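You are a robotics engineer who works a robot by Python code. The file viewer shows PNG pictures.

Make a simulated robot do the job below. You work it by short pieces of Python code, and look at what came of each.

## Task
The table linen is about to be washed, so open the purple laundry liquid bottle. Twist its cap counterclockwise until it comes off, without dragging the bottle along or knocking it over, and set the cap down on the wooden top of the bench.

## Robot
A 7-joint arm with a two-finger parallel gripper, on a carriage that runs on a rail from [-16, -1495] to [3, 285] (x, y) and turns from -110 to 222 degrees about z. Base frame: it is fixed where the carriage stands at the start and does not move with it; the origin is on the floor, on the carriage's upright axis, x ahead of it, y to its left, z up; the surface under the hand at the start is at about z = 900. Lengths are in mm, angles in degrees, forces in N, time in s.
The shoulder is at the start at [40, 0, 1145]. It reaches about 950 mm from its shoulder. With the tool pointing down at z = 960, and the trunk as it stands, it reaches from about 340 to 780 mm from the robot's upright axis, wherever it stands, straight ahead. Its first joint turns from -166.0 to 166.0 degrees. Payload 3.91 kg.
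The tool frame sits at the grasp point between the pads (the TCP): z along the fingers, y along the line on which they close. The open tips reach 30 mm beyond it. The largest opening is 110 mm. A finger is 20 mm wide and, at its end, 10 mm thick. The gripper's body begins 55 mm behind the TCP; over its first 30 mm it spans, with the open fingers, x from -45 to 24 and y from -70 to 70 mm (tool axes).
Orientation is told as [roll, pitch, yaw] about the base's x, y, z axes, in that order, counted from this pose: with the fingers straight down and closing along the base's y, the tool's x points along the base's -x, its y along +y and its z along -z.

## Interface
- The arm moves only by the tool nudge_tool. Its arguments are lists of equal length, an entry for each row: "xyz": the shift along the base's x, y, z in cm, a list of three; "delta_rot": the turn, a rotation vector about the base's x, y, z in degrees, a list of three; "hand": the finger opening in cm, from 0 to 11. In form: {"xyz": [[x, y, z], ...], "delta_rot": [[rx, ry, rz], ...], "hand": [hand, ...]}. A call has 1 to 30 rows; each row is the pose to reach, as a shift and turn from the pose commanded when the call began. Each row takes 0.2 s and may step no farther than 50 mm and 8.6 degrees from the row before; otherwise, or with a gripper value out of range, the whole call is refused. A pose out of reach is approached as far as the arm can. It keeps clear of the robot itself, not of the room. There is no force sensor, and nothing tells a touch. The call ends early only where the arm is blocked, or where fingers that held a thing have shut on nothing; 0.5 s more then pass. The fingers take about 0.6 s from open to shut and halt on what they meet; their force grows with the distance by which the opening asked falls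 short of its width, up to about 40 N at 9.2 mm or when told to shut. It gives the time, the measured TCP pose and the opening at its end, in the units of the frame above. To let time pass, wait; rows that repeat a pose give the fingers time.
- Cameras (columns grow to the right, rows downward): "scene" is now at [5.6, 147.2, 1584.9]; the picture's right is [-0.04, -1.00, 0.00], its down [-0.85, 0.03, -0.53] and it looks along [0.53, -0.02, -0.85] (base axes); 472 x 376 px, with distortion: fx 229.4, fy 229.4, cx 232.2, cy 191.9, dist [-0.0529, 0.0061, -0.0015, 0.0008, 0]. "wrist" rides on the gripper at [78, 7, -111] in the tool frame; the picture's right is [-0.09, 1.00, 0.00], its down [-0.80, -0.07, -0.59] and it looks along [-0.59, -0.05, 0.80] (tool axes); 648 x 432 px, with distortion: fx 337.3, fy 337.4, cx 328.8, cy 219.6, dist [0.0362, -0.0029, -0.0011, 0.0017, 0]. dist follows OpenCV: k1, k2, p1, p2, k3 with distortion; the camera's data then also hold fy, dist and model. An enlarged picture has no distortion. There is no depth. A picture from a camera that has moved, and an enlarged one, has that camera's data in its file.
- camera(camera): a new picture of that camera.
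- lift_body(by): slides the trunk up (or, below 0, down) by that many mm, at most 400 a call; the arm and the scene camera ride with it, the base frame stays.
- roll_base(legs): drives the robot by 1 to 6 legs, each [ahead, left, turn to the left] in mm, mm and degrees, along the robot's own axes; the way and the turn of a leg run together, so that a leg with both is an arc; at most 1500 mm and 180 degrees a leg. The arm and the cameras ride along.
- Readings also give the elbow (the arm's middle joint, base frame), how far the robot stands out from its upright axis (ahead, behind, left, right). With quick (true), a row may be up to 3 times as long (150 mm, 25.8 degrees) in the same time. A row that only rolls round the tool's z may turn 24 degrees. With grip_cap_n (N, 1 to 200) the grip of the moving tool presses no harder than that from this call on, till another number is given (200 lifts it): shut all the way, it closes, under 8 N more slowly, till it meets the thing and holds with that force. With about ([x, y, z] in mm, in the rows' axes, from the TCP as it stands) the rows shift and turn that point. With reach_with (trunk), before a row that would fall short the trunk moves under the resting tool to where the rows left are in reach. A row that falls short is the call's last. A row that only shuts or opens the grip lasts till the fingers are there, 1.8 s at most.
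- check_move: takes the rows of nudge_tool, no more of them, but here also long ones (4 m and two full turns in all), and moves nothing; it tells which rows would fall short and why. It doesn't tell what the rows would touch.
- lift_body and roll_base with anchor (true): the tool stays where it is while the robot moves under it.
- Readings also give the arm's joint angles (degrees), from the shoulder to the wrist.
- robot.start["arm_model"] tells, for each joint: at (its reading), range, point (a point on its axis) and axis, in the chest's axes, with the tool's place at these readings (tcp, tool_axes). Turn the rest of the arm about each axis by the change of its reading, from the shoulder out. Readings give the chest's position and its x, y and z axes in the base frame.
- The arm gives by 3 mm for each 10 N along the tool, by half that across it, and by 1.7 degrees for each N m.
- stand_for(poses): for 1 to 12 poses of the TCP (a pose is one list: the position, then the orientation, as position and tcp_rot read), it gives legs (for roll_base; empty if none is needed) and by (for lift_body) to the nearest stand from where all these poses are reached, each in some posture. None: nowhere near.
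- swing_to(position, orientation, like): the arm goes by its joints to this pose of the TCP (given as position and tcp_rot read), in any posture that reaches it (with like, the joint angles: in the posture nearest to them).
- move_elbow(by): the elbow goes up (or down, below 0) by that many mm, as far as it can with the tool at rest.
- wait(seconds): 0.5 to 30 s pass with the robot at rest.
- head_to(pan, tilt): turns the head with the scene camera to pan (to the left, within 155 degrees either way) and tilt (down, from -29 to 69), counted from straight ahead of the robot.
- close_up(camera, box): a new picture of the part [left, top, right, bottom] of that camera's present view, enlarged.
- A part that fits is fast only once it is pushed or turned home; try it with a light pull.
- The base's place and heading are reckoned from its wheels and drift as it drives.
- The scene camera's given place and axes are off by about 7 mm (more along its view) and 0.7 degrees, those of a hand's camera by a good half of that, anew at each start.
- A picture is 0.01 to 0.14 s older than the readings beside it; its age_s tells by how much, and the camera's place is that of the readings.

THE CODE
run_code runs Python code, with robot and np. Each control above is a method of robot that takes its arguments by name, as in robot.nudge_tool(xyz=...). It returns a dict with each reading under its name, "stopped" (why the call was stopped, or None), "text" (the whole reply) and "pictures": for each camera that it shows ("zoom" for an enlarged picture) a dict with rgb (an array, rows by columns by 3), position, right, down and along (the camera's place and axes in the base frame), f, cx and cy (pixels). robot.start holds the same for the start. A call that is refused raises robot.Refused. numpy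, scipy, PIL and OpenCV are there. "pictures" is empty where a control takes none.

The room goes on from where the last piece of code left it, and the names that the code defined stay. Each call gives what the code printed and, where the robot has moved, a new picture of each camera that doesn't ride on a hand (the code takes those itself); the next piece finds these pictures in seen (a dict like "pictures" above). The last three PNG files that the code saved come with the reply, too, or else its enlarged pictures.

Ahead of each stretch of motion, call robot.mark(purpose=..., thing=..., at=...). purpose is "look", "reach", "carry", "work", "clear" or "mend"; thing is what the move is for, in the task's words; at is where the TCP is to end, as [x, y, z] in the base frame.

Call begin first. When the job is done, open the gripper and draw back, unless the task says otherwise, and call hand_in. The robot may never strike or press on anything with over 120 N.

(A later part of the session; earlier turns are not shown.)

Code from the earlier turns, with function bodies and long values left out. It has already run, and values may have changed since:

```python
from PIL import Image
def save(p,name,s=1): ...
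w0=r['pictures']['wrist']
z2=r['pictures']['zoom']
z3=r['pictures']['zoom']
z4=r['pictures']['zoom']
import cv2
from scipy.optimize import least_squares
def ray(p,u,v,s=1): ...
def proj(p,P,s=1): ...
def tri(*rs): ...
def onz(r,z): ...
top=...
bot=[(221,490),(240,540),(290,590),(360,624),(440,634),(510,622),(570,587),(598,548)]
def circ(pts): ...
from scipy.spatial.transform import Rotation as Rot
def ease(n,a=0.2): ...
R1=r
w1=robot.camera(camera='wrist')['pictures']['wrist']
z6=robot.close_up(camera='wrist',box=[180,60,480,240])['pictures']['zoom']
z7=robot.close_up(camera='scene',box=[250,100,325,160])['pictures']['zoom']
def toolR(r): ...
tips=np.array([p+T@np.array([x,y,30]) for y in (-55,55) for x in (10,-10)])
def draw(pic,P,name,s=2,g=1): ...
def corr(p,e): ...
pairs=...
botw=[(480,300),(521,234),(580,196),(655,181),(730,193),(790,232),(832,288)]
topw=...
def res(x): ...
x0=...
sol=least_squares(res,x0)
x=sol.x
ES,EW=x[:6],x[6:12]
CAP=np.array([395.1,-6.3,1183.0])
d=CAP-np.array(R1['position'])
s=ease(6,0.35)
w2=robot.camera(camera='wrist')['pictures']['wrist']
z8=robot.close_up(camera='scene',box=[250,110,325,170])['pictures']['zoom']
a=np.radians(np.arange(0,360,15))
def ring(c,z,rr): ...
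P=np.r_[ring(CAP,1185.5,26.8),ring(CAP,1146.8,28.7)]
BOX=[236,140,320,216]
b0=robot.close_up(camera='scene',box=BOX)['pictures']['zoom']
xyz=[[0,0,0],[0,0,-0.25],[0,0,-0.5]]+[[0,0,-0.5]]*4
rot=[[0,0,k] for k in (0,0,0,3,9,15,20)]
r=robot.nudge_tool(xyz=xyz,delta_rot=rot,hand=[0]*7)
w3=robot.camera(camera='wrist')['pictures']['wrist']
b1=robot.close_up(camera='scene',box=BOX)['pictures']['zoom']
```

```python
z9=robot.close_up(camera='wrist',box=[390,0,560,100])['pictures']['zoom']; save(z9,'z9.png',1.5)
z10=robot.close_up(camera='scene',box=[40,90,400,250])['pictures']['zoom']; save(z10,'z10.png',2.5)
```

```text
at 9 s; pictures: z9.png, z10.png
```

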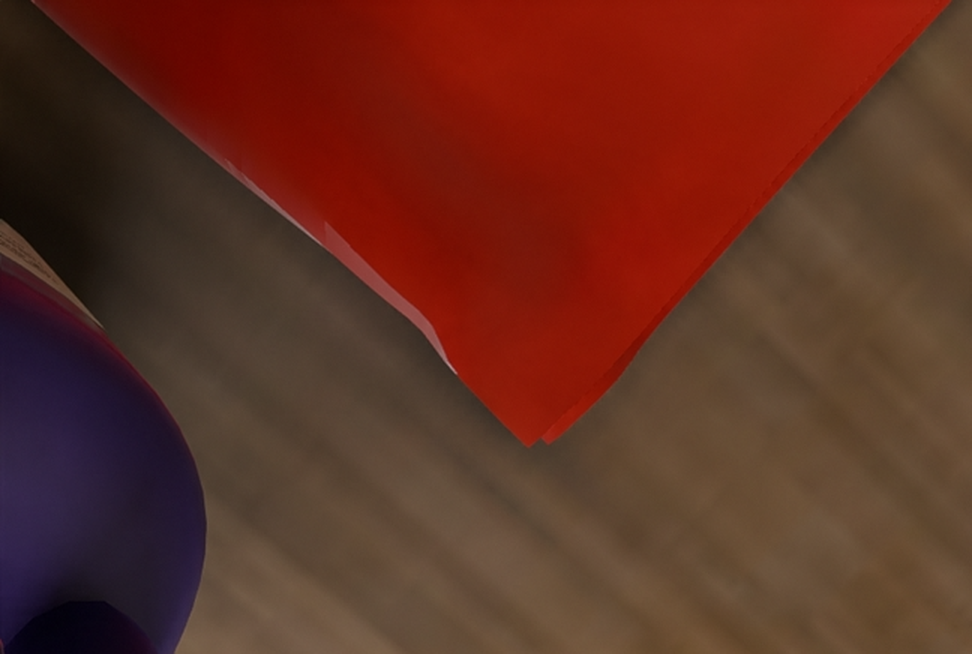

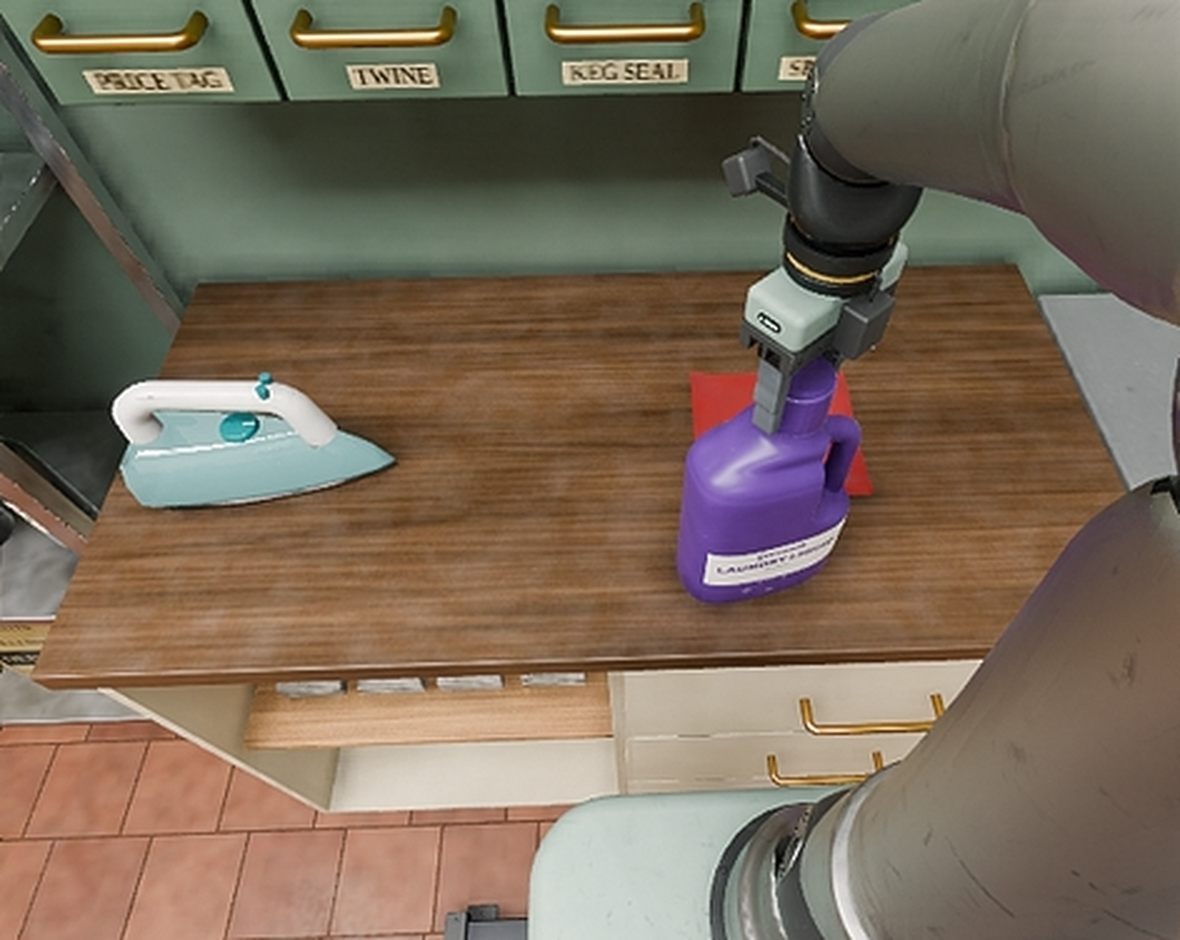

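```python
def bottle_pose(pic):
    im=pic['rgb'].astype(int); m=((im.min(2)>150)&(im.max(2)-im.min(2)<35)).astype(np.uint8)
    m[:int(0.5*m.shape[0])]=0
    m=cv2.morphologyEx(m,cv2.MORPH_CLOSE,np.ones((3,3),np.uint8))
    c=max(cv2.findContours(m,cv2.RETR_EXTERNAL,cv2.CHAIN_APPROX_NONE)[0],key=cv2.contourArea)[:,0]
    tl=c[np.argmin(c[:,0]+c[:,1])]; tr=c[np.argmax(c[:,0]-c[:,1])]
    q=corr(pic,ES); A=onz(ray(q,*tl),1007); B=onz(ray(q,*tr),1007); d=A-B
    return dict(ang=round(float(np.degrees(np.arctan2(d[1],d[0]))),1),mid=((A+B)/2).round(1),L=round(float(np.linalg.norm(d)),1))
print(bottle_pose(b0),bottle_pose(b1))
robot.mark(purpose='mend',thing='purple laundry liquid bottle',at=[396,-6,1183])
r=robot.nudge_tool(xyz=[[0,0,0.4]]+[[0,0,0.5]]*3,delta_rot=[[0,0,k] for k in (-2,-9,-17,-21)],hand=[0]*4); print(r['text']); R4=r
b2=robot.close_up(camera='scene',box=BOX)['pictures']['zoom']; print(bottle_pose(b2))
robot.mark(purpose='work',thing='cap of the purple laundry liquid bottle',at=[396,-6,1182])
r=robot.nudge_tool(xyz=[[0,0,k] for k in (-0.5,-1.1,-1.5,-1.5,-1.5)],delta_rot=[[0,0,k] for k in (0,0,0,0,12)],hand=[0]*5); print(r['text']); R5=r
b3=robot.close_up(camera='scene',box=BOX)['pictures']['zoom']; print(bottle_pose(b3))
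w4=robot.camera(camera='wrist')['pictures']['wrist']
Image.fromarray(np.hstack([b2['rgb'],b3['rgb']])).resize((1652,658),Image.LANCZOS).save('cmp.png')
draw(corr(w4,EW),P,'w4.png',2,0.7)
```

```text
{'ang': 86.1, 'mid': array([ 361.8,   -4.3, 1007. ]), 'L': 140.0} {'ang': 104.6, 'mid': array([ 362.9,  -13.9, 1007. ]), 'L': 139.4}
time: 10.2
position: [396.8, -6.2, 1183.9]
tcp_rot: [0.2, 0.1, -160.5]
gripper_width: 57.0
joint angles: [32.2, -3.0, 30.2, 121.0, 1.7, 61.5, 157.7]
elbow: [61.0, 8.6, 1527.8]
joints allow a turn about the tool's z of: [10.0, -330.0]
trunk travel left (down, up): [-590.0, 0.0]
robot x, y, heading: [-3.5, -0.0, -0.2]
stands out: [496.0, 209.0, 496.0, 1706.0]
chest position: [-0.1, -0.2, 1144.5]
chest axes: [[1.0, 0.0, 0.0001], [0.0, 1.0, 0.0], [-0.0001, 0.0, 1.0]]
head pan, tilt: [-2.2, 58.1]
{'ang': 85.6, 'mid': array([ 361.9,   -3.7, 1007. ]), 'L': 139.9}
time: 11.6
position: [396.8, -6.3, 1184.0]
tcp_rot: [0.2, 0.3, -150.5]
gripper_width: 57.0
joint angles: [31.6, -2.8, 29.6, 120.9, 1.6, 61.2, 147.6]
elbow: [64.5, 7.3, 1526.4]
joints allow a turn about the tool's z of: [20.0, -320.0]
trunk travel left (down, up): [-590.0, 0.0]
robot x, y, heading: [-3.5, -0.0, -0.2]
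stands out: [492.0, 209.0, 496.0, 1706.0]
chest position: [-1.7, 0.5, 1145.2]
chest axes: [[1.0, 0.0, 0.0015], [0.0, 1.0, 0.0], [-0.0015, 0.0, 1.0]]
head pan, tilt: [-2.2, 58.1]
{'ang': 85.3, 'mid': array([ 362.2,   -4. , 1007. ]), 'L': 140.1}
at 12 s; pictures: scene, cmp.png, w4.png
```

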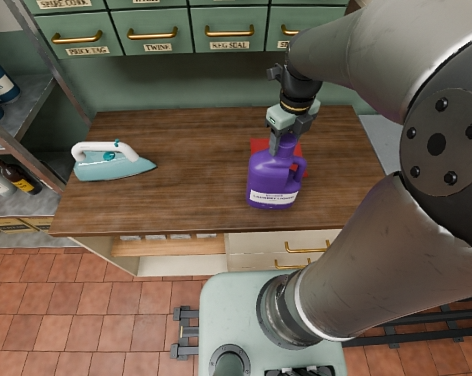

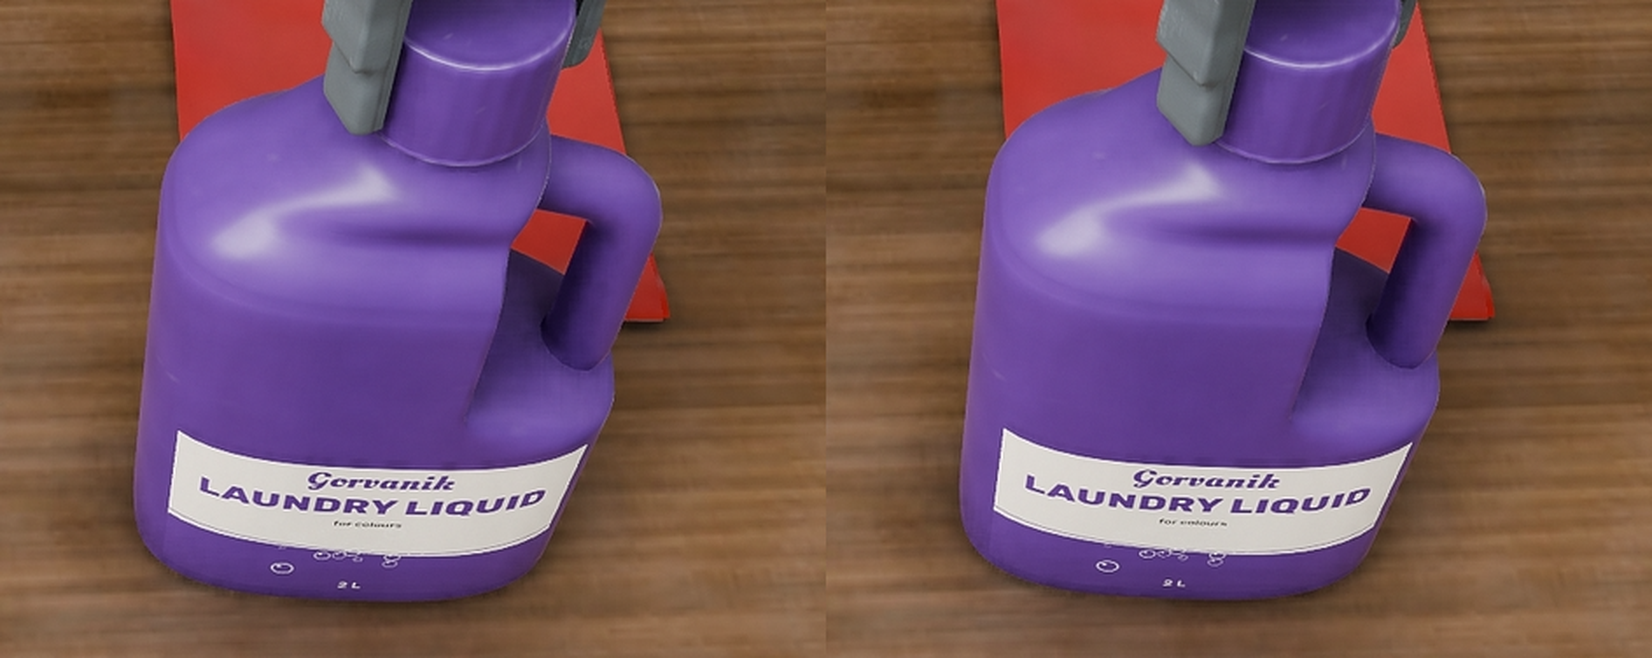

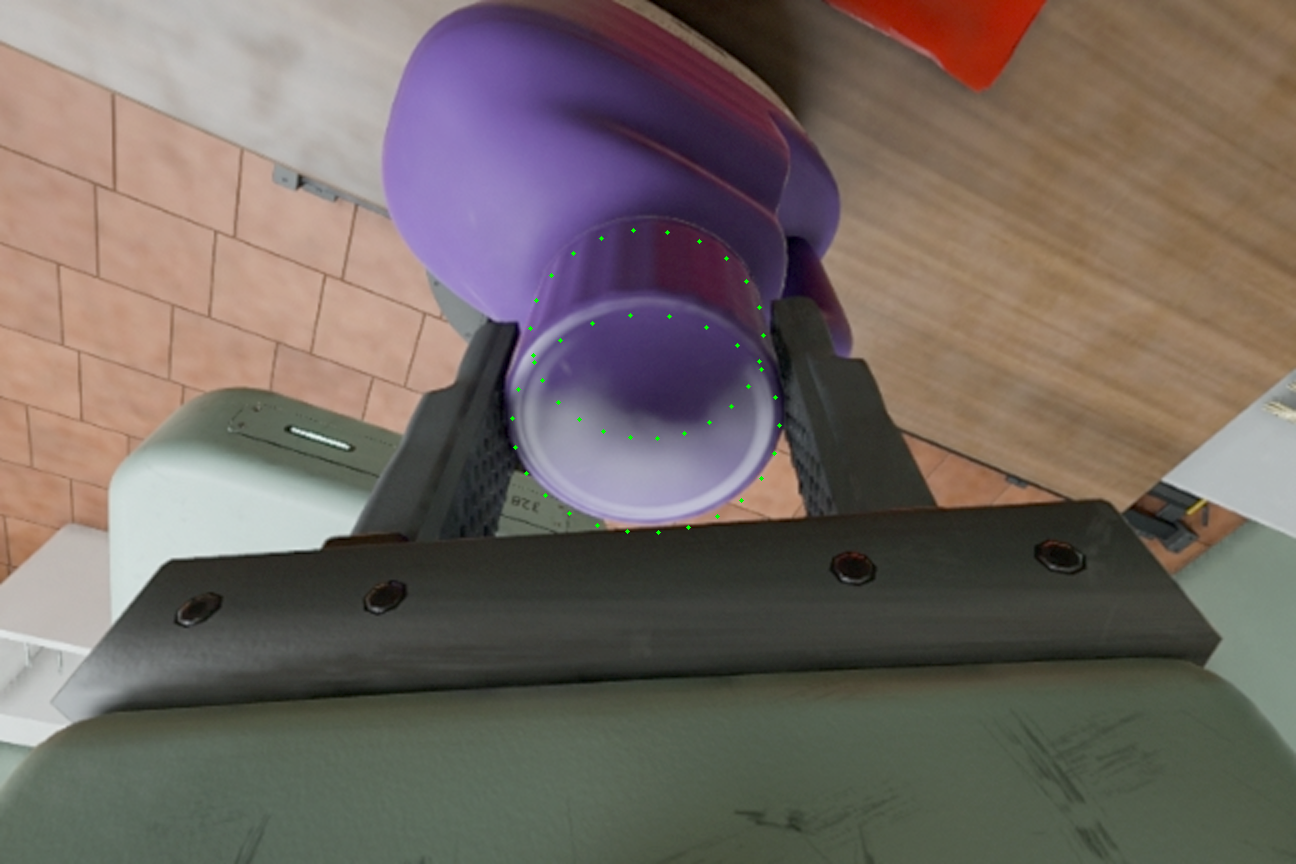

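```python
r=robot.nudge_tool(xyz=[[0,0,0]]*4,delta_rot=[[0,0,k] for k in (7,18,30,39)],hand=[0]*4); print(r['text']); R6=r
b4=robot.close_up(camera='scene',box=BOX)['pictures']['zoom']; print(bottle_pose(b4))
w5=robot.camera(camera='wrist')['pictures']['wrist']
Image.fromarray(np.hstack([b3['rgb'],b4['rgb']])).resize((1652,658),Image.LANCZOS).save('cmp.png')
draw(corr(w5,EW),P,'w5.png',2,0.7)
```

```text
time: 12.7
position: [397.1, -6.5, 1184.3]
tcp_rot: [0.1, 0.3, -110.3]
gripper_width: 57.0
joint angles: [29.9, -2.6, 27.9, 120.7, 1.6, 61.5, 107.5]
elbow: [64.0, 5.1, 1527.9]
joints allow a turn about the tool's z of: [60.0, -280.0]
trunk travel left (down, up): [-590.0, 0.0]
robot x, y, heading: [-3.5, -0.0, -0.2]
stands out: [456.0, 209.0, 496.0, 1706.0]
chest position: [-1.7, 0.4, 1145.2]
chest axes: [[1.0, 0.0, 0.0015], [0.0, 1.0, 0.0], [-0.0015, 0.0, 1.0]]
head pan, tilt: [-2.2, 58.1]
{'ang': 85.3, 'mid': array([ 362.1,   -4. , 1007. ]), 'L': 140.1}
at 13 s; pictures: scene, cmp.png, w5.png
```

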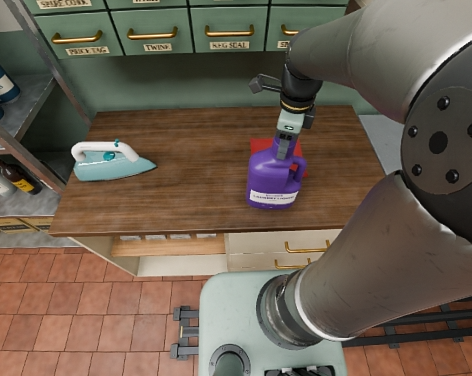

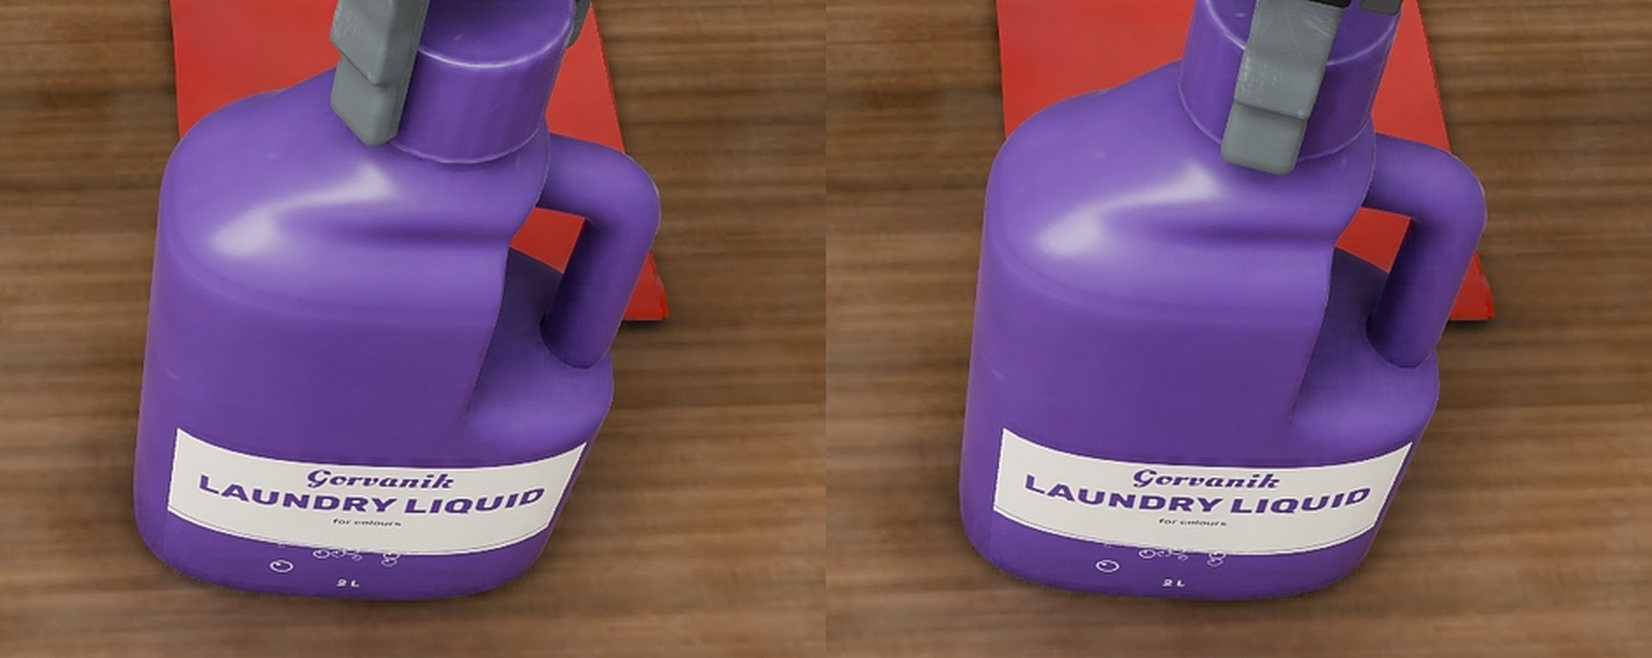

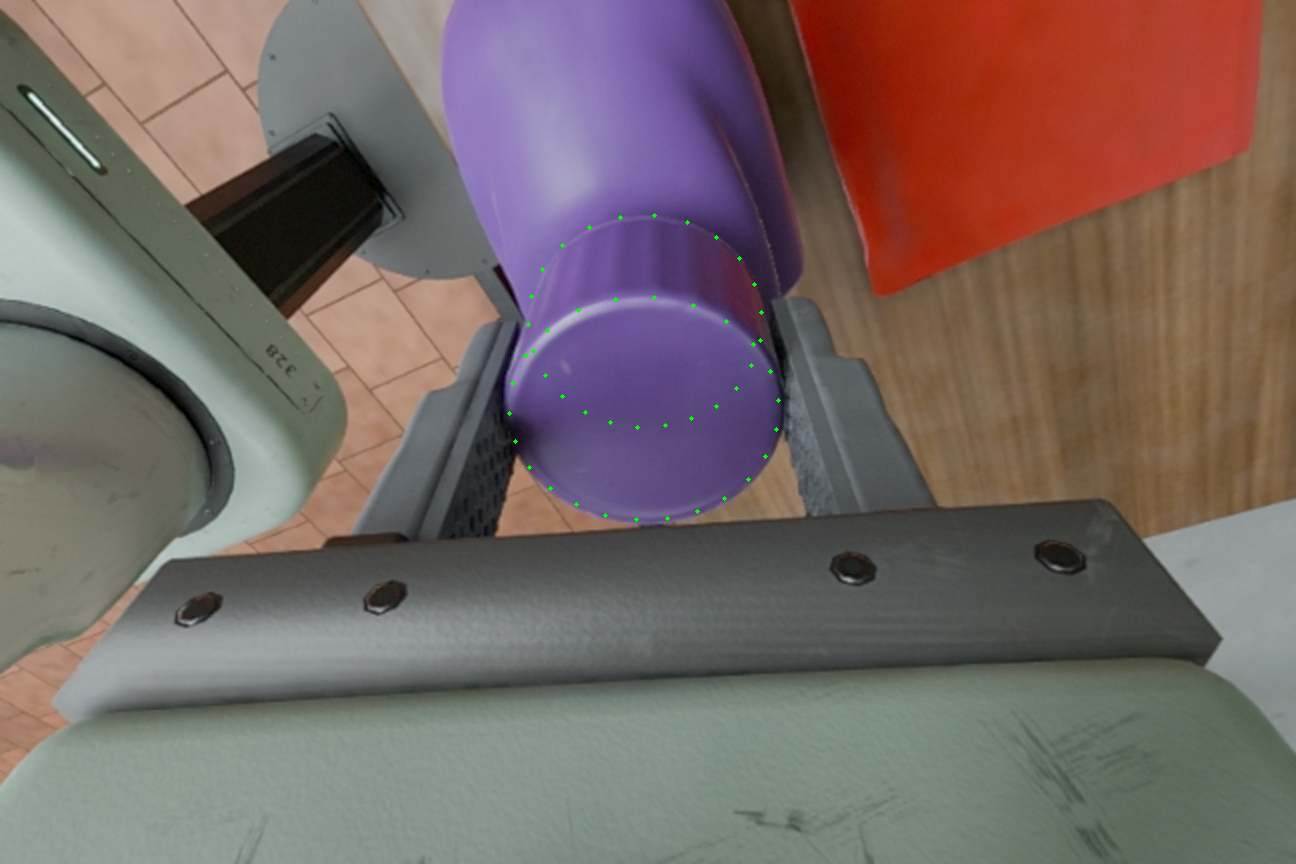

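```python
ang=[6,14,22,38]+list(np.linspace(38,258,12)[1:])+[270,276]
zz=[0.4,0.9,1.35]+[1.35]*(len(ang)-3)
args=dict(xyz=[[0,0,k] for k in zz],delta_rot=[[0,0,float(k)] for k in ang],hand=[0]*len(ang))
print(robot.check_move(**args)['text'])
robot.mark(purpose='work',thing='cap of the purple laundry liquid bottle',at=[396,-6,1187])
r=robot.nudge_tool(**args); print(r['text']); R7=r
b5=robot.close_up(camera='scene',box=BOX)['pictures']['zoom']; print(bottle_pose(b5))
w6=robot.camera(camera='wrist')['pictures']['wrist']
z11=robot.close_up(camera='scene',box=[250,110,325,170])['pictures']['zoom']
draw(corr(w6,EW),P,'w6.png',2,0.7); draw(corr(z11,ES),P,'z11.png',2)
```

```text
every row is in reach
time: 16.4
position: [395.3, -6.2, 1186.3]
tcp_rot: [0.0, 0.3, 165.9]
gripper_width: 57.0
joint angles: [16.7, -2.9, 15.2, 120.8, 0.8, 61.8, -167.8]
elbow: [57.7, 5.0, 1526.5]
joints allow a turn about the tool's z of: [340.0, 0.0]
trunk travel left (down, up): [-590.0, 0.0]
robot x, y, heading: [-3.5, -0.0, -0.2]
stands out: [495.0, 209.0, 496.0, 1706.0]
chest position: [0.2, -0.3, 1144.5]
chest axes: [[1.0, 0.0, 0.0005], [0.0, 1.0, 0.0], [-0.0005, 0.0, 1.0]]
head pan, tilt: [-2.2, 58.1]
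{'ang': 85.3, 'mid': array([ 362. ,   -3.9, 1007. ]), 'L': 139.9}
at 16 s; pictures: scene, w6.png, z11.png
```

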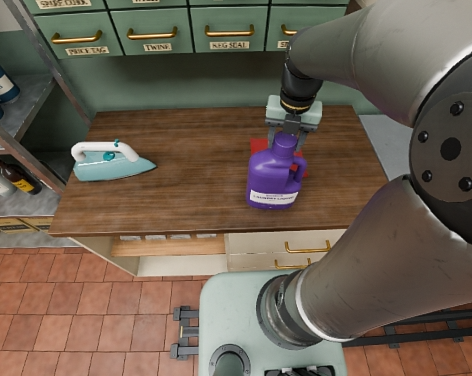

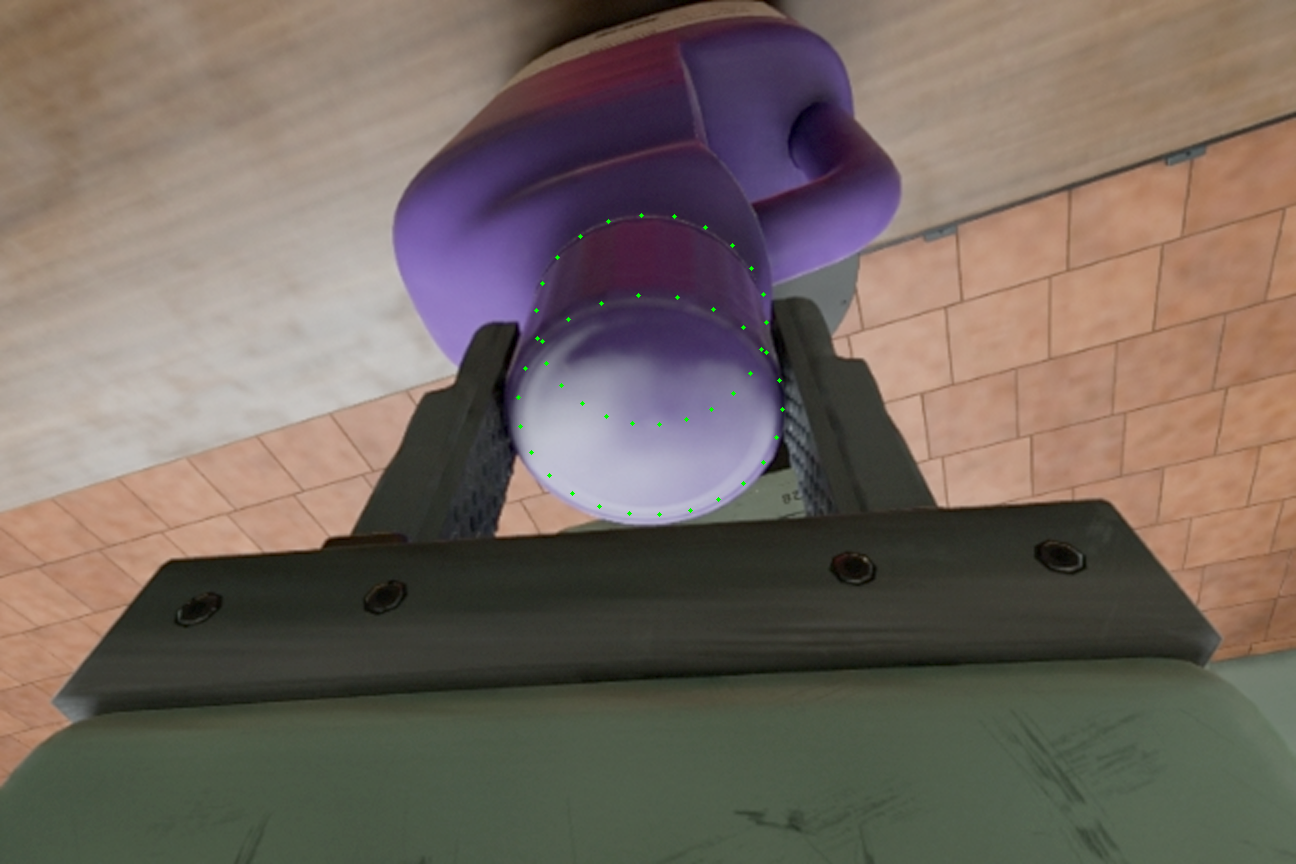

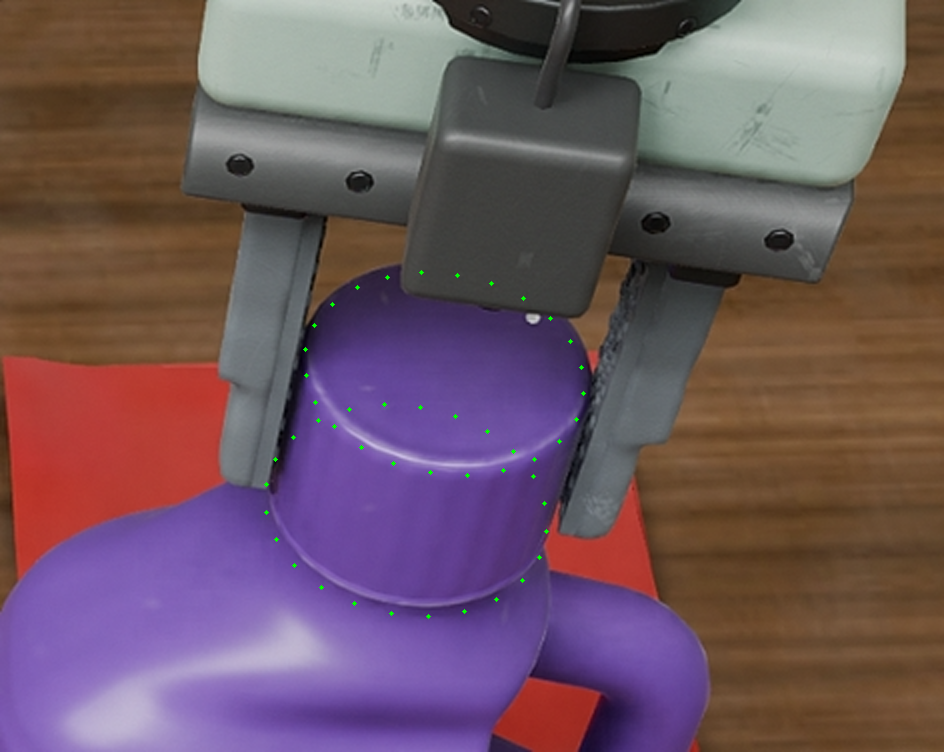

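```python
robot.mark(purpose='work',thing='cap of the purple laundry liquid bottle',at=[396,-6,1190])
r=robot.nudge_tool(xyz=[[0,0,0.45],[0,0,0.8]],delta_rot=[[0,0,0]]*2,hand=[0]*2); print(r['text']); R8=r
b6=robot.close_up(camera='scene',box=BOX)['pictures']['zoom']; print(bottle_pose(b6))
w7=robot.camera(camera='wrist')['pictures']['wrist']
z12=robot.close_up(camera='scene',box=[250,110,325,170])['pictures']['zoom']
draw(corr(w7,EW),P,'w7.png',2,0.7); draw(corr(z12,ES),P,'z12.png',2)
```

```text
time: 17.1
position: [396.0, -6.0, 1188.7]
tcp_rot: [0.1, 0.2, 166.2]
gripper_width: 57.0
joint angles: [16.7, -3.0, 15.1, 120.4, 0.9, 62.3, -168.1]
elbow: [57.7, 5.0, 1526.5]
joints allow a turn about the tool's z of: [340.0, 0.0]
trunk travel left (down, up): [-590.0, 0.0]
robot x, y, heading: [-3.5, -0.0, -0.2]
stands out: [496.0, 209.0, 496.0, 1706.0]
chest position: [-1.5, -0.5, 1144.7]
chest axes: [[1.0, 0.0, -0.0001], [0.0, 1.0, 0.0], [0.0001, 0.0, 1.0]]
head pan, tilt: [-2.2, 58.1]
{'ang': 85.3, 'mid': array([ 362.3,   -4. , 1007. ]), 'L': 140.4}
at 17 s; pictures: scene, w7.png, z12.png
```

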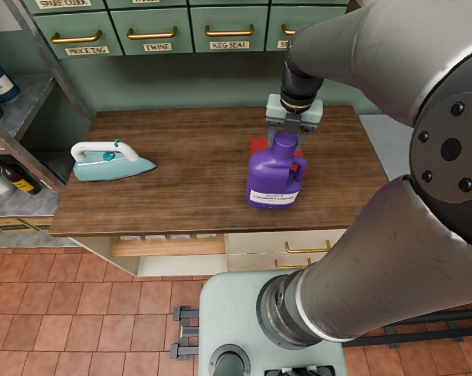

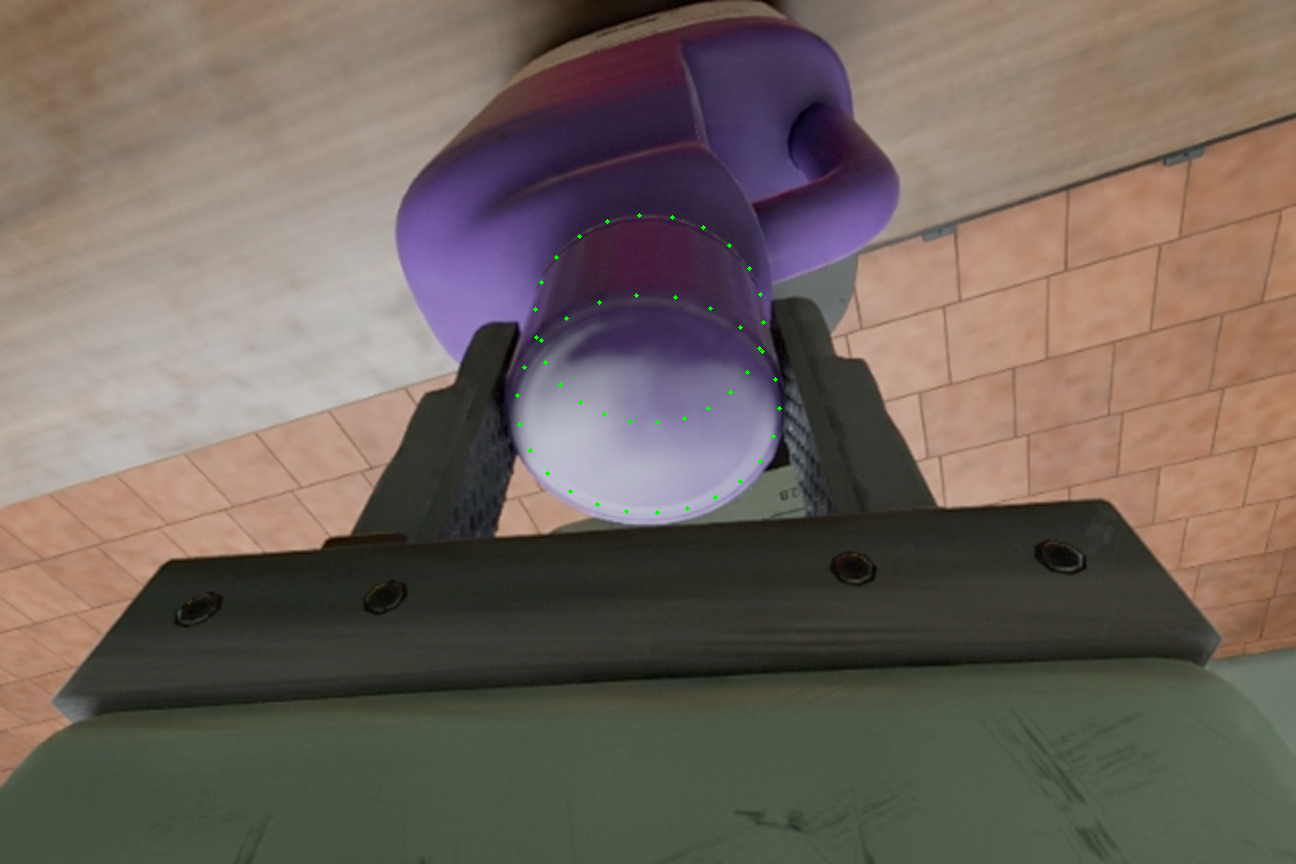

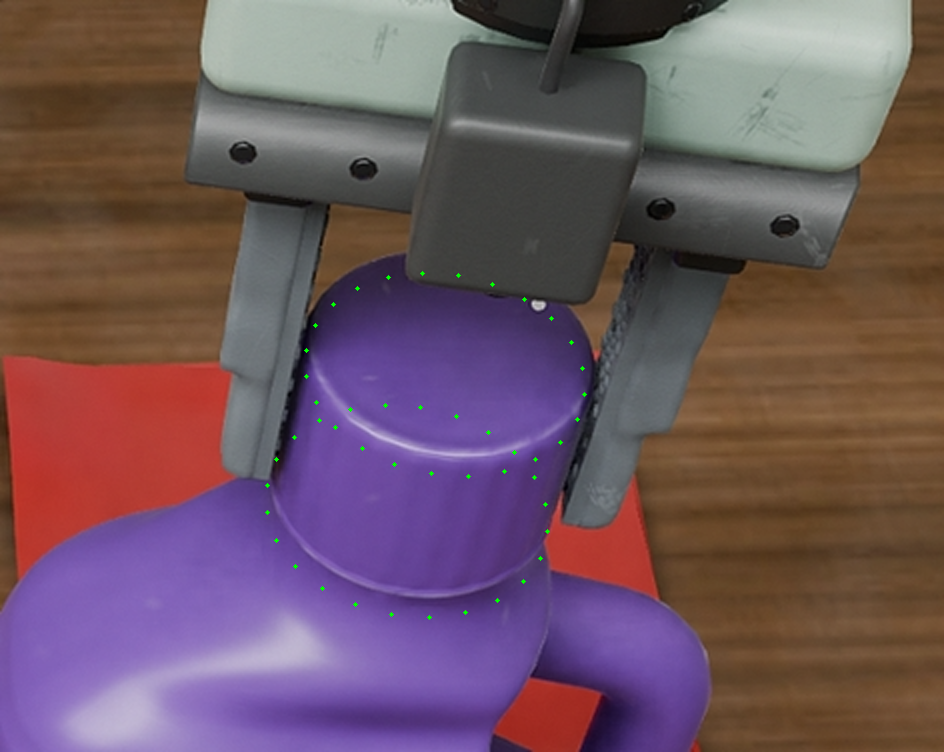

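```python
def ortho(pic,e,z,xr,yr,st=1.5):
    X,Y=np.meshgrid(np.arange(*xr,st),np.arange(*yr,st)); uv=proj(corr(pic,e),np.c_[X.ravel(),Y.ravel(),np.full(X.size,z)]).astype(np.float32)
    g=cv2.cvtColor(pic['rgb'],cv2.COLOR_RGB2GRAY).astype(np.float32)
    o=cv2.remap(g,uv[:,0].reshape(X.shape),uv[:,1].reshape(X.shape),cv2.INTER_LINEAR)
    o=cv2.GaussianBlur(o,(0,0),1)-cv2.GaussianBlur(o,(0,0),6); return (o-o.mean())/o.std()
for nm,pic in (('w2',w2),('w3',w3),('w4',w4)):
    zs=np.arange(885,920,1.); c=[(ortho(w0,EW,z,(330,450),(-340,-180))*ortho(pic,EW,z,(330,450),(-340,-180))).mean() for z in zs]
    print(nm,zs[np.argmax(c)],round(max(c),2))
print(tri(ray(corr(z3,EW),517,466,2),ray(corr(z9,EW),546,443,1.5),ray(corr(w5,EW),886,296,2)))
PLACE=np.array([440,230,934.])
st=np.array([396,-6.2,1189.3])
from scipy.interpolate import BSpline
C=np.array([st,st+[0,0,45],st+[0,0,75],st+[4,20,80],[432,190,1270],[440,230,1180],[440,230,1050],[440,230,952]])
kn=np.r_[[0]*3,np.linspace(0,1,len(C)-2),[1]*3]; cur=BSpline(kn,C,3)(np.linspace(0,1,600))
L=np.r_[0,np.cumsum(np.linalg.norm(np.diff(cur,axis=0),axis=1))]
s=ease(20,0.3); path=np.stack([np.interp(s*L[-1],L,cur[:,i]) for i in range(3)],1); print(path.round(0),np.diff(s).max()*L[-1])
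cargs=dict(xyz=[list((q-st)/10) for q in path],delta_rot=[[0,0,0]]*len(path),hand=[0]*len(path))
print(robot.check_move(**cargs)['text'])
draw(corr(seen['scene'],ES),ring(PLACE,900,29),'plan.png',2)
```

```text
w2 900.0 0.96
w3 901.0 0.49
w4 893.0 0.78
(array([ 480.6, -158. ,  906.7]), [2.8, 1.6, 4.3])
[[ 396.   -6. 1193.]
 [ 396.   -6. 1203.]
 [ 396.   -6. 1220.]
 [ 396.   -5. 1244.]
 [ 399.   10. 1266.]
 [ 406.   47. 1269.]
 [ 413.   87. 1269.]
 [ 421.  127. 1265.]
 [ 428.  166. 1255.]
 [ 434.  198. 1232.]
 [ 437.  216. 1196.]
 [ 439.  224. 1156.]
 [ 440.  228. 1115.]
 [ 440.  229. 1075.]
 [ 440.  230. 1037.]
 [ 440.  230. 1006.]
 [ 440.  230.  983.]
 [ 440.  230.  966.]
 [ 440.  230.  955.]
 [ 440.  230.  952.]] 40.869078456364115
every row is in reach
at 17 s; pictures: scene, plan.png
```

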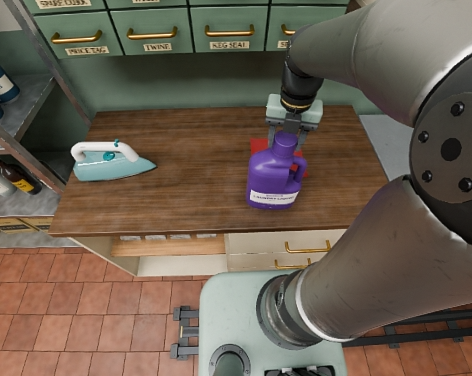

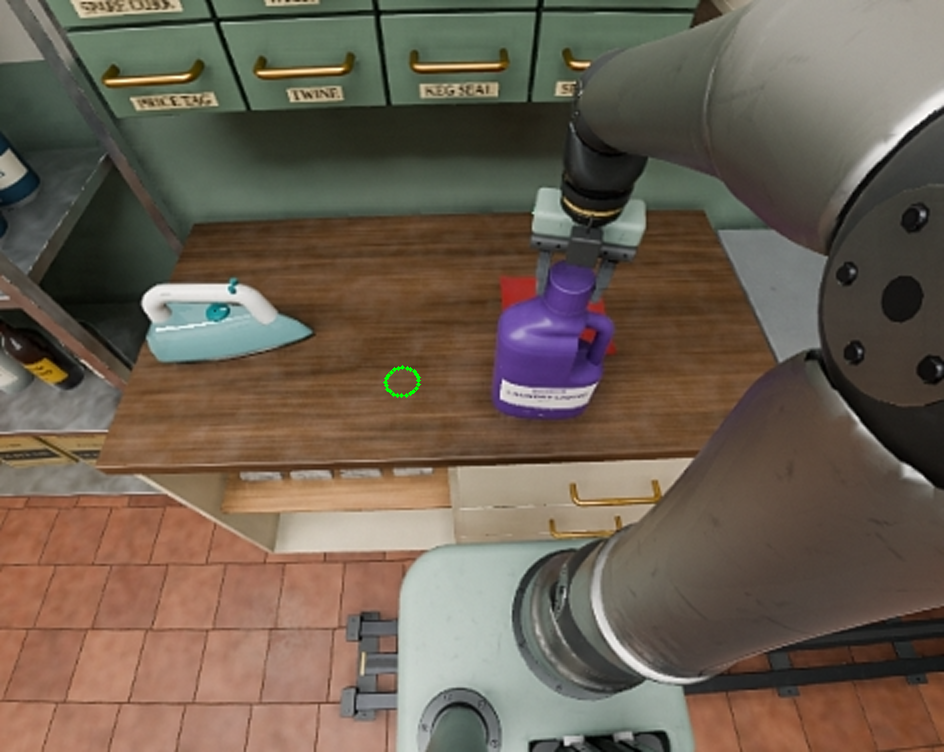

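```python
C=np.array([st,st+[0,0,40],st+[0,0,62],st+[0,18,66],[396,185,1256],[415,230,1170],[440,230,1050],[440,230,940]])
cur=BSpline(kn,C,3)(np.linspace(0,1,600))
L=np.r_[0,np.cumsum(np.linalg.norm(np.diff(cur,axis=0),axis=1))]
s=ease(20,0.33); path=np.stack([np.interp(s*L[-1],L,cur[:,i]) for i in range(3)],1)
path[-1,2]=937; path=np.r_[path,[[440,230,933.5]]]; print(path.round(0))
cargs=dict(xyz=[list((q-st)/10) for q in path],delta_rot=[[0,0,0]]*len(path),hand=[0]*len(path))
ck=robot.check_move(**cargs)['text']; print(ck)
if ck.startswith('every row'):
    robot.mark(purpose='carry',thing='cap of the purple laundry liquid bottle',at=[440,230,935])
    r=robot.nudge_tool(**cargs); print(r['text']); R9=r
    w8=robot.camera(camera='wrist')['pictures']['wrist']; save(w8,'w8.png',2)
    z13=robot.close_up(camera='scene',box=[165,120,325,220])['pictures']['zoom']; draw(corr(z13,ES),ring(PLACE,900,29),'z13.png',2)
```

```text
[[ 396.   -6. 1192.]
 [ 396.   -6. 1202.]
 [ 396.   -6. 1218.]
 [ 396.   -5. 1240.]
 [ 396.   16. 1254.]
 [ 396.   50. 1255.]
 [ 396.   91. 1254.]
 [ 397.  132. 1250.]
 [ 400.  172. 1238.]
 [ 406.  202. 1211.]
 [ 414.  218. 1174.]
 [ 422.  225. 1134.]
 [ 430.  228. 1094.]
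 [ 435.  229. 1053.]
 [ 438.  230. 1019.]
 [ 439.  230.  990.]
 [ 440.  230.  968.]
 [ 440.  230.  953.]
 [ 440.  230.  943.]
 [ 440.  230.  937.]
 [ 440.  230.  934.]]
every row is in reach
time: 21.4
position: [441.2, 230.0, 935.8]
tcp_rot: [-0.1, 0.0, 166.0]
gripper_width: 57.0
joint angles: [-12.1, 37.2, 21.8, 114.8, -24.7, 32.4, -115.1]
elbow: [287.7, 65.6, 1429.2]
joints allow a turn about the tool's z of: [360.0, -90.0]
trunk travel left (down, up): [-590.0, 0.0]
robot x, y, heading: [-3.5, -0.0, -0.2]
stands out: [541.0, 209.0, 496.0, 1706.0]
chest position: [-1.9, -0.6, 1144.9]
chest axes: [[1.0, 0.0001, 0.0004], [-0.0001, 1.0, 0.0001], [-0.0004, -0.0001, 1.0]]
head pan, tilt: [-2.2, 58.1]
at 21 s; pictures: scene, w8.png, z13.png
```

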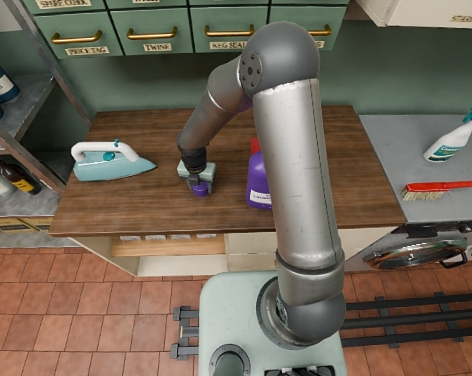

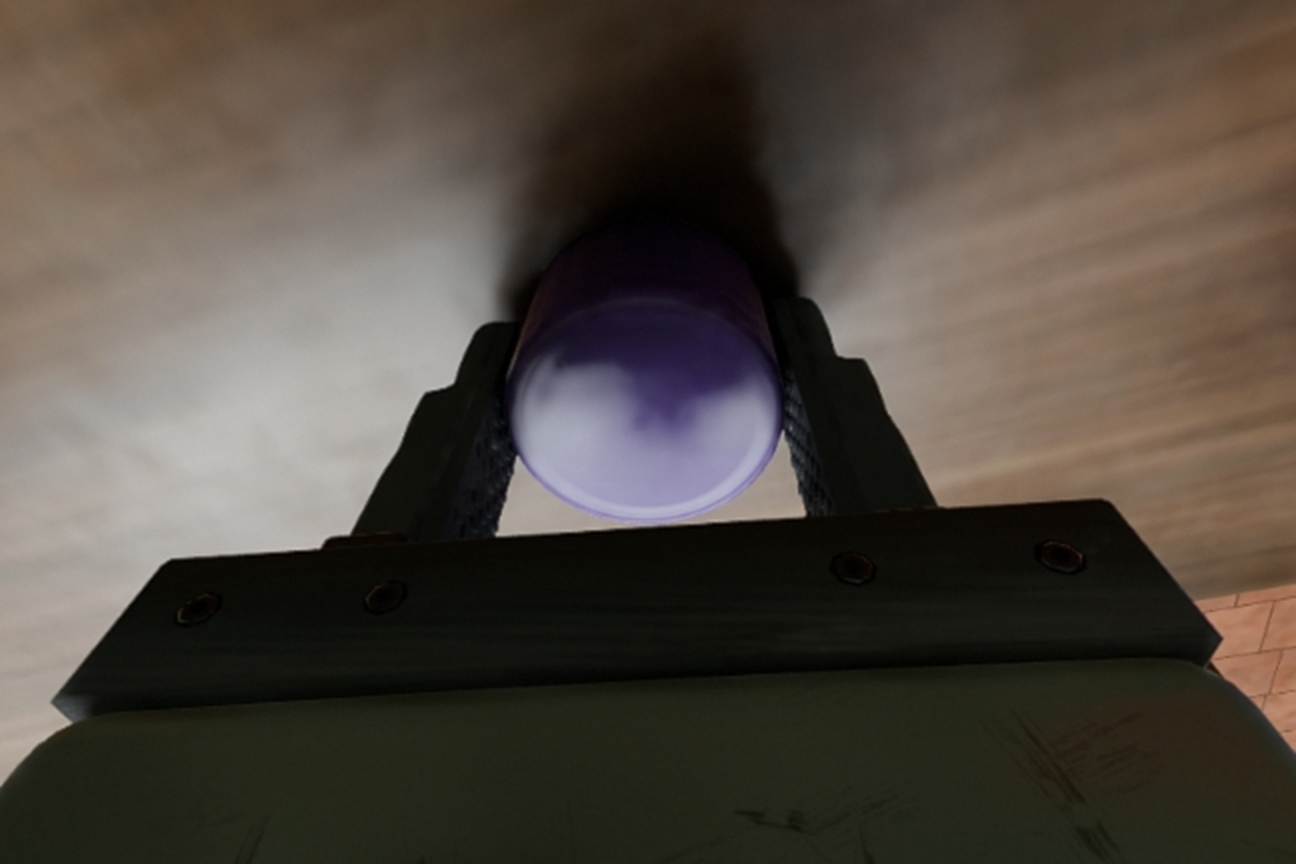

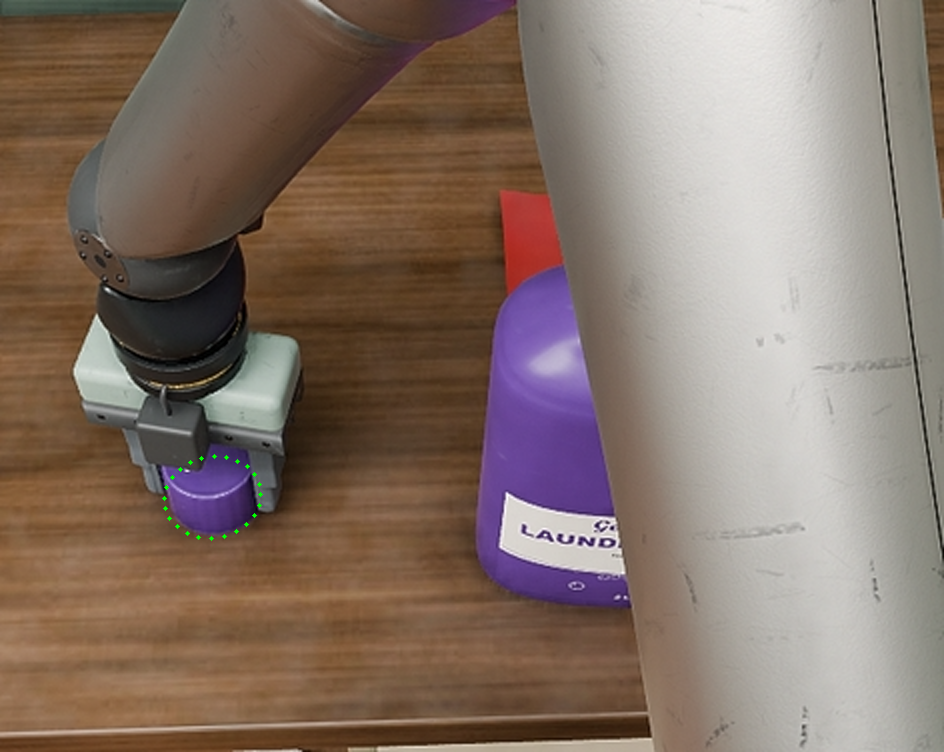

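```python
robot.mark(purpose='clear',thing='cap of the purple laundry liquid bottle',at=[385,230,1210])
s=ease(10,0.35)
xyz=[[0,0,0]]+[[-5.5*max(0,(k-0.2)/0.8)**1.5,0,27.6*k] for k in s]
hand=[8.5,10]+[11]*9
a_=dict(xyz=xyz,delta_rot=[[0,0,0]]*11,hand=hand)
ck=robot.check_move(**a_)['text']; print(ck)
r=robot.nudge_tool(**a_); print(r['text'])
z14=robot.close_up(camera='scene',box=[165,120,325,220])['pictures']['zoom']; save(z14,'z14.png',2)
b7=robot.close_up(camera='scene',box=BOX)['pictures']['zoom']; print(bottle_pose(b0),bottle_pose(b7))
w9=robot.camera(camera='wrist')['pictures']['wrist']; save(w9,'w9.png',1.5)
```

```text
every row is in reach
time: 24.3
position: [385.0, 229.9, 1209.8]
tcp_rot: [-0.1, 0.2, 166.1]
gripper_width: 110.1
joint angles: [-0.5, 5.5, 35.4, 108.6, -3.6, 66.8, -128.9]
elbow: [108.2, 19.5, 1518.2]
joints allow a turn about the tool's z of: [300.0, -40.0]
trunk travel left (down, up): [-590.0, 0.0]
robot x, y, heading: [-3.5, -0.0, -0.2]
stands out: [485.0, 209.0, 496.0, 1706.0]
chest position: [-1.6, -0.5, 1144.8]
chest axes: [[1.0, 0.0, 0.0], [0.0, 1.0, 0.0], [0.0, 0.0, 1.0]]
head pan, tilt: [-2.2, 58.1]
{'ang': 86.1, 'mid': array([ 361.8,   -4.3, 1007. ]), 'L': 140.0} {'ang': 85.6, 'mid': array([ 361.9,   -4. , 1007. ]), 'L': 140.5}
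at 24 s; pictures: scene, z14.png, w9.png
```

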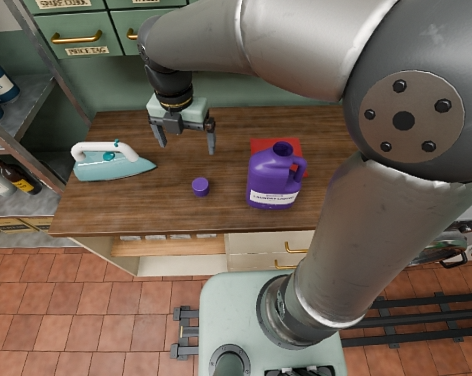

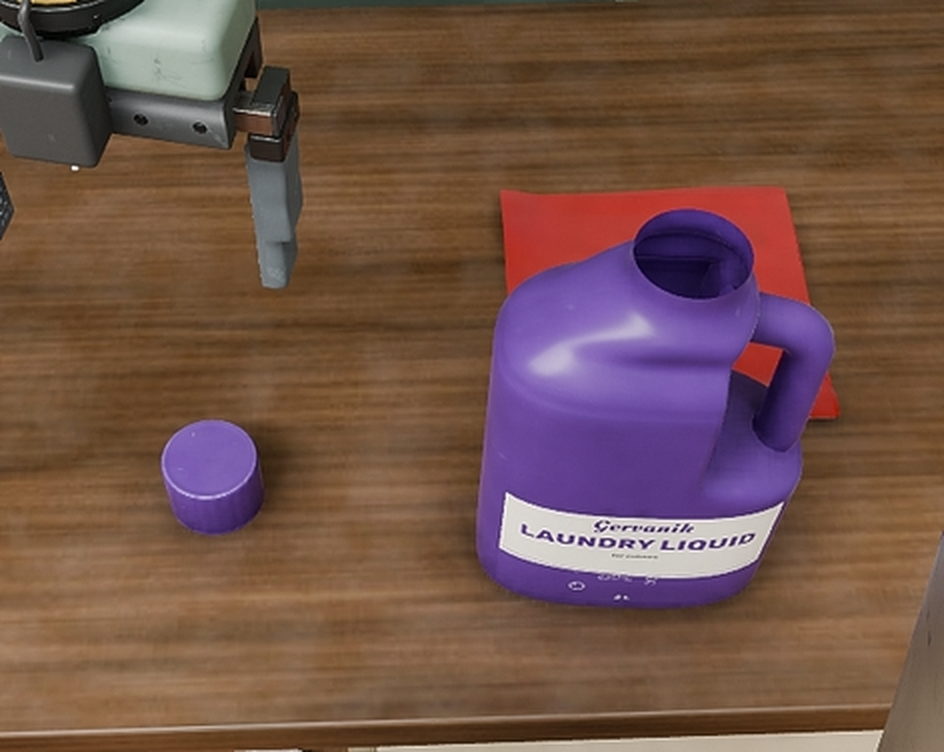

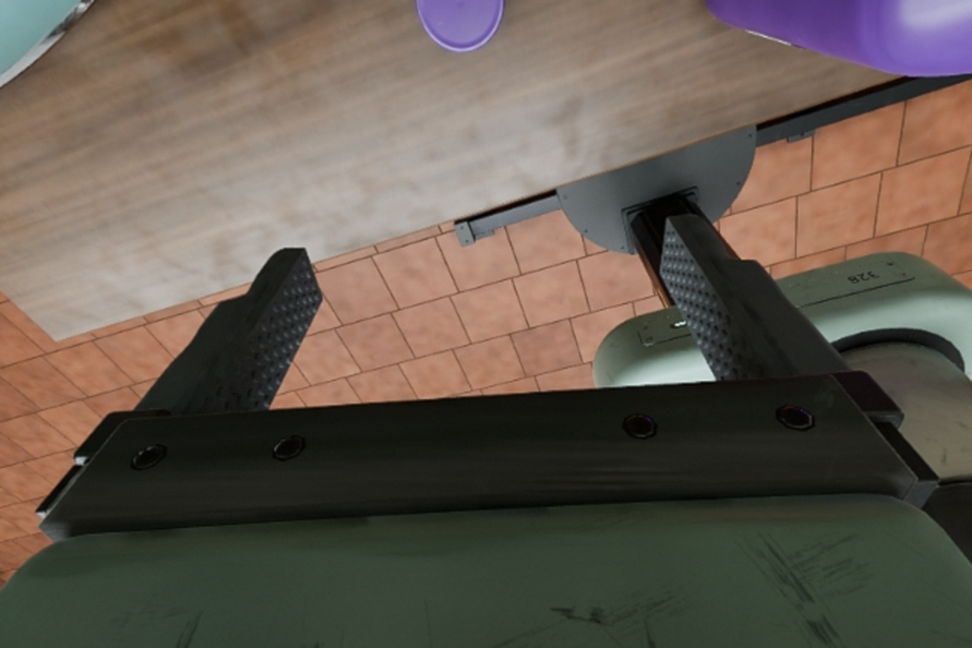

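Request:
hand_in()

```text
Handed in.
```

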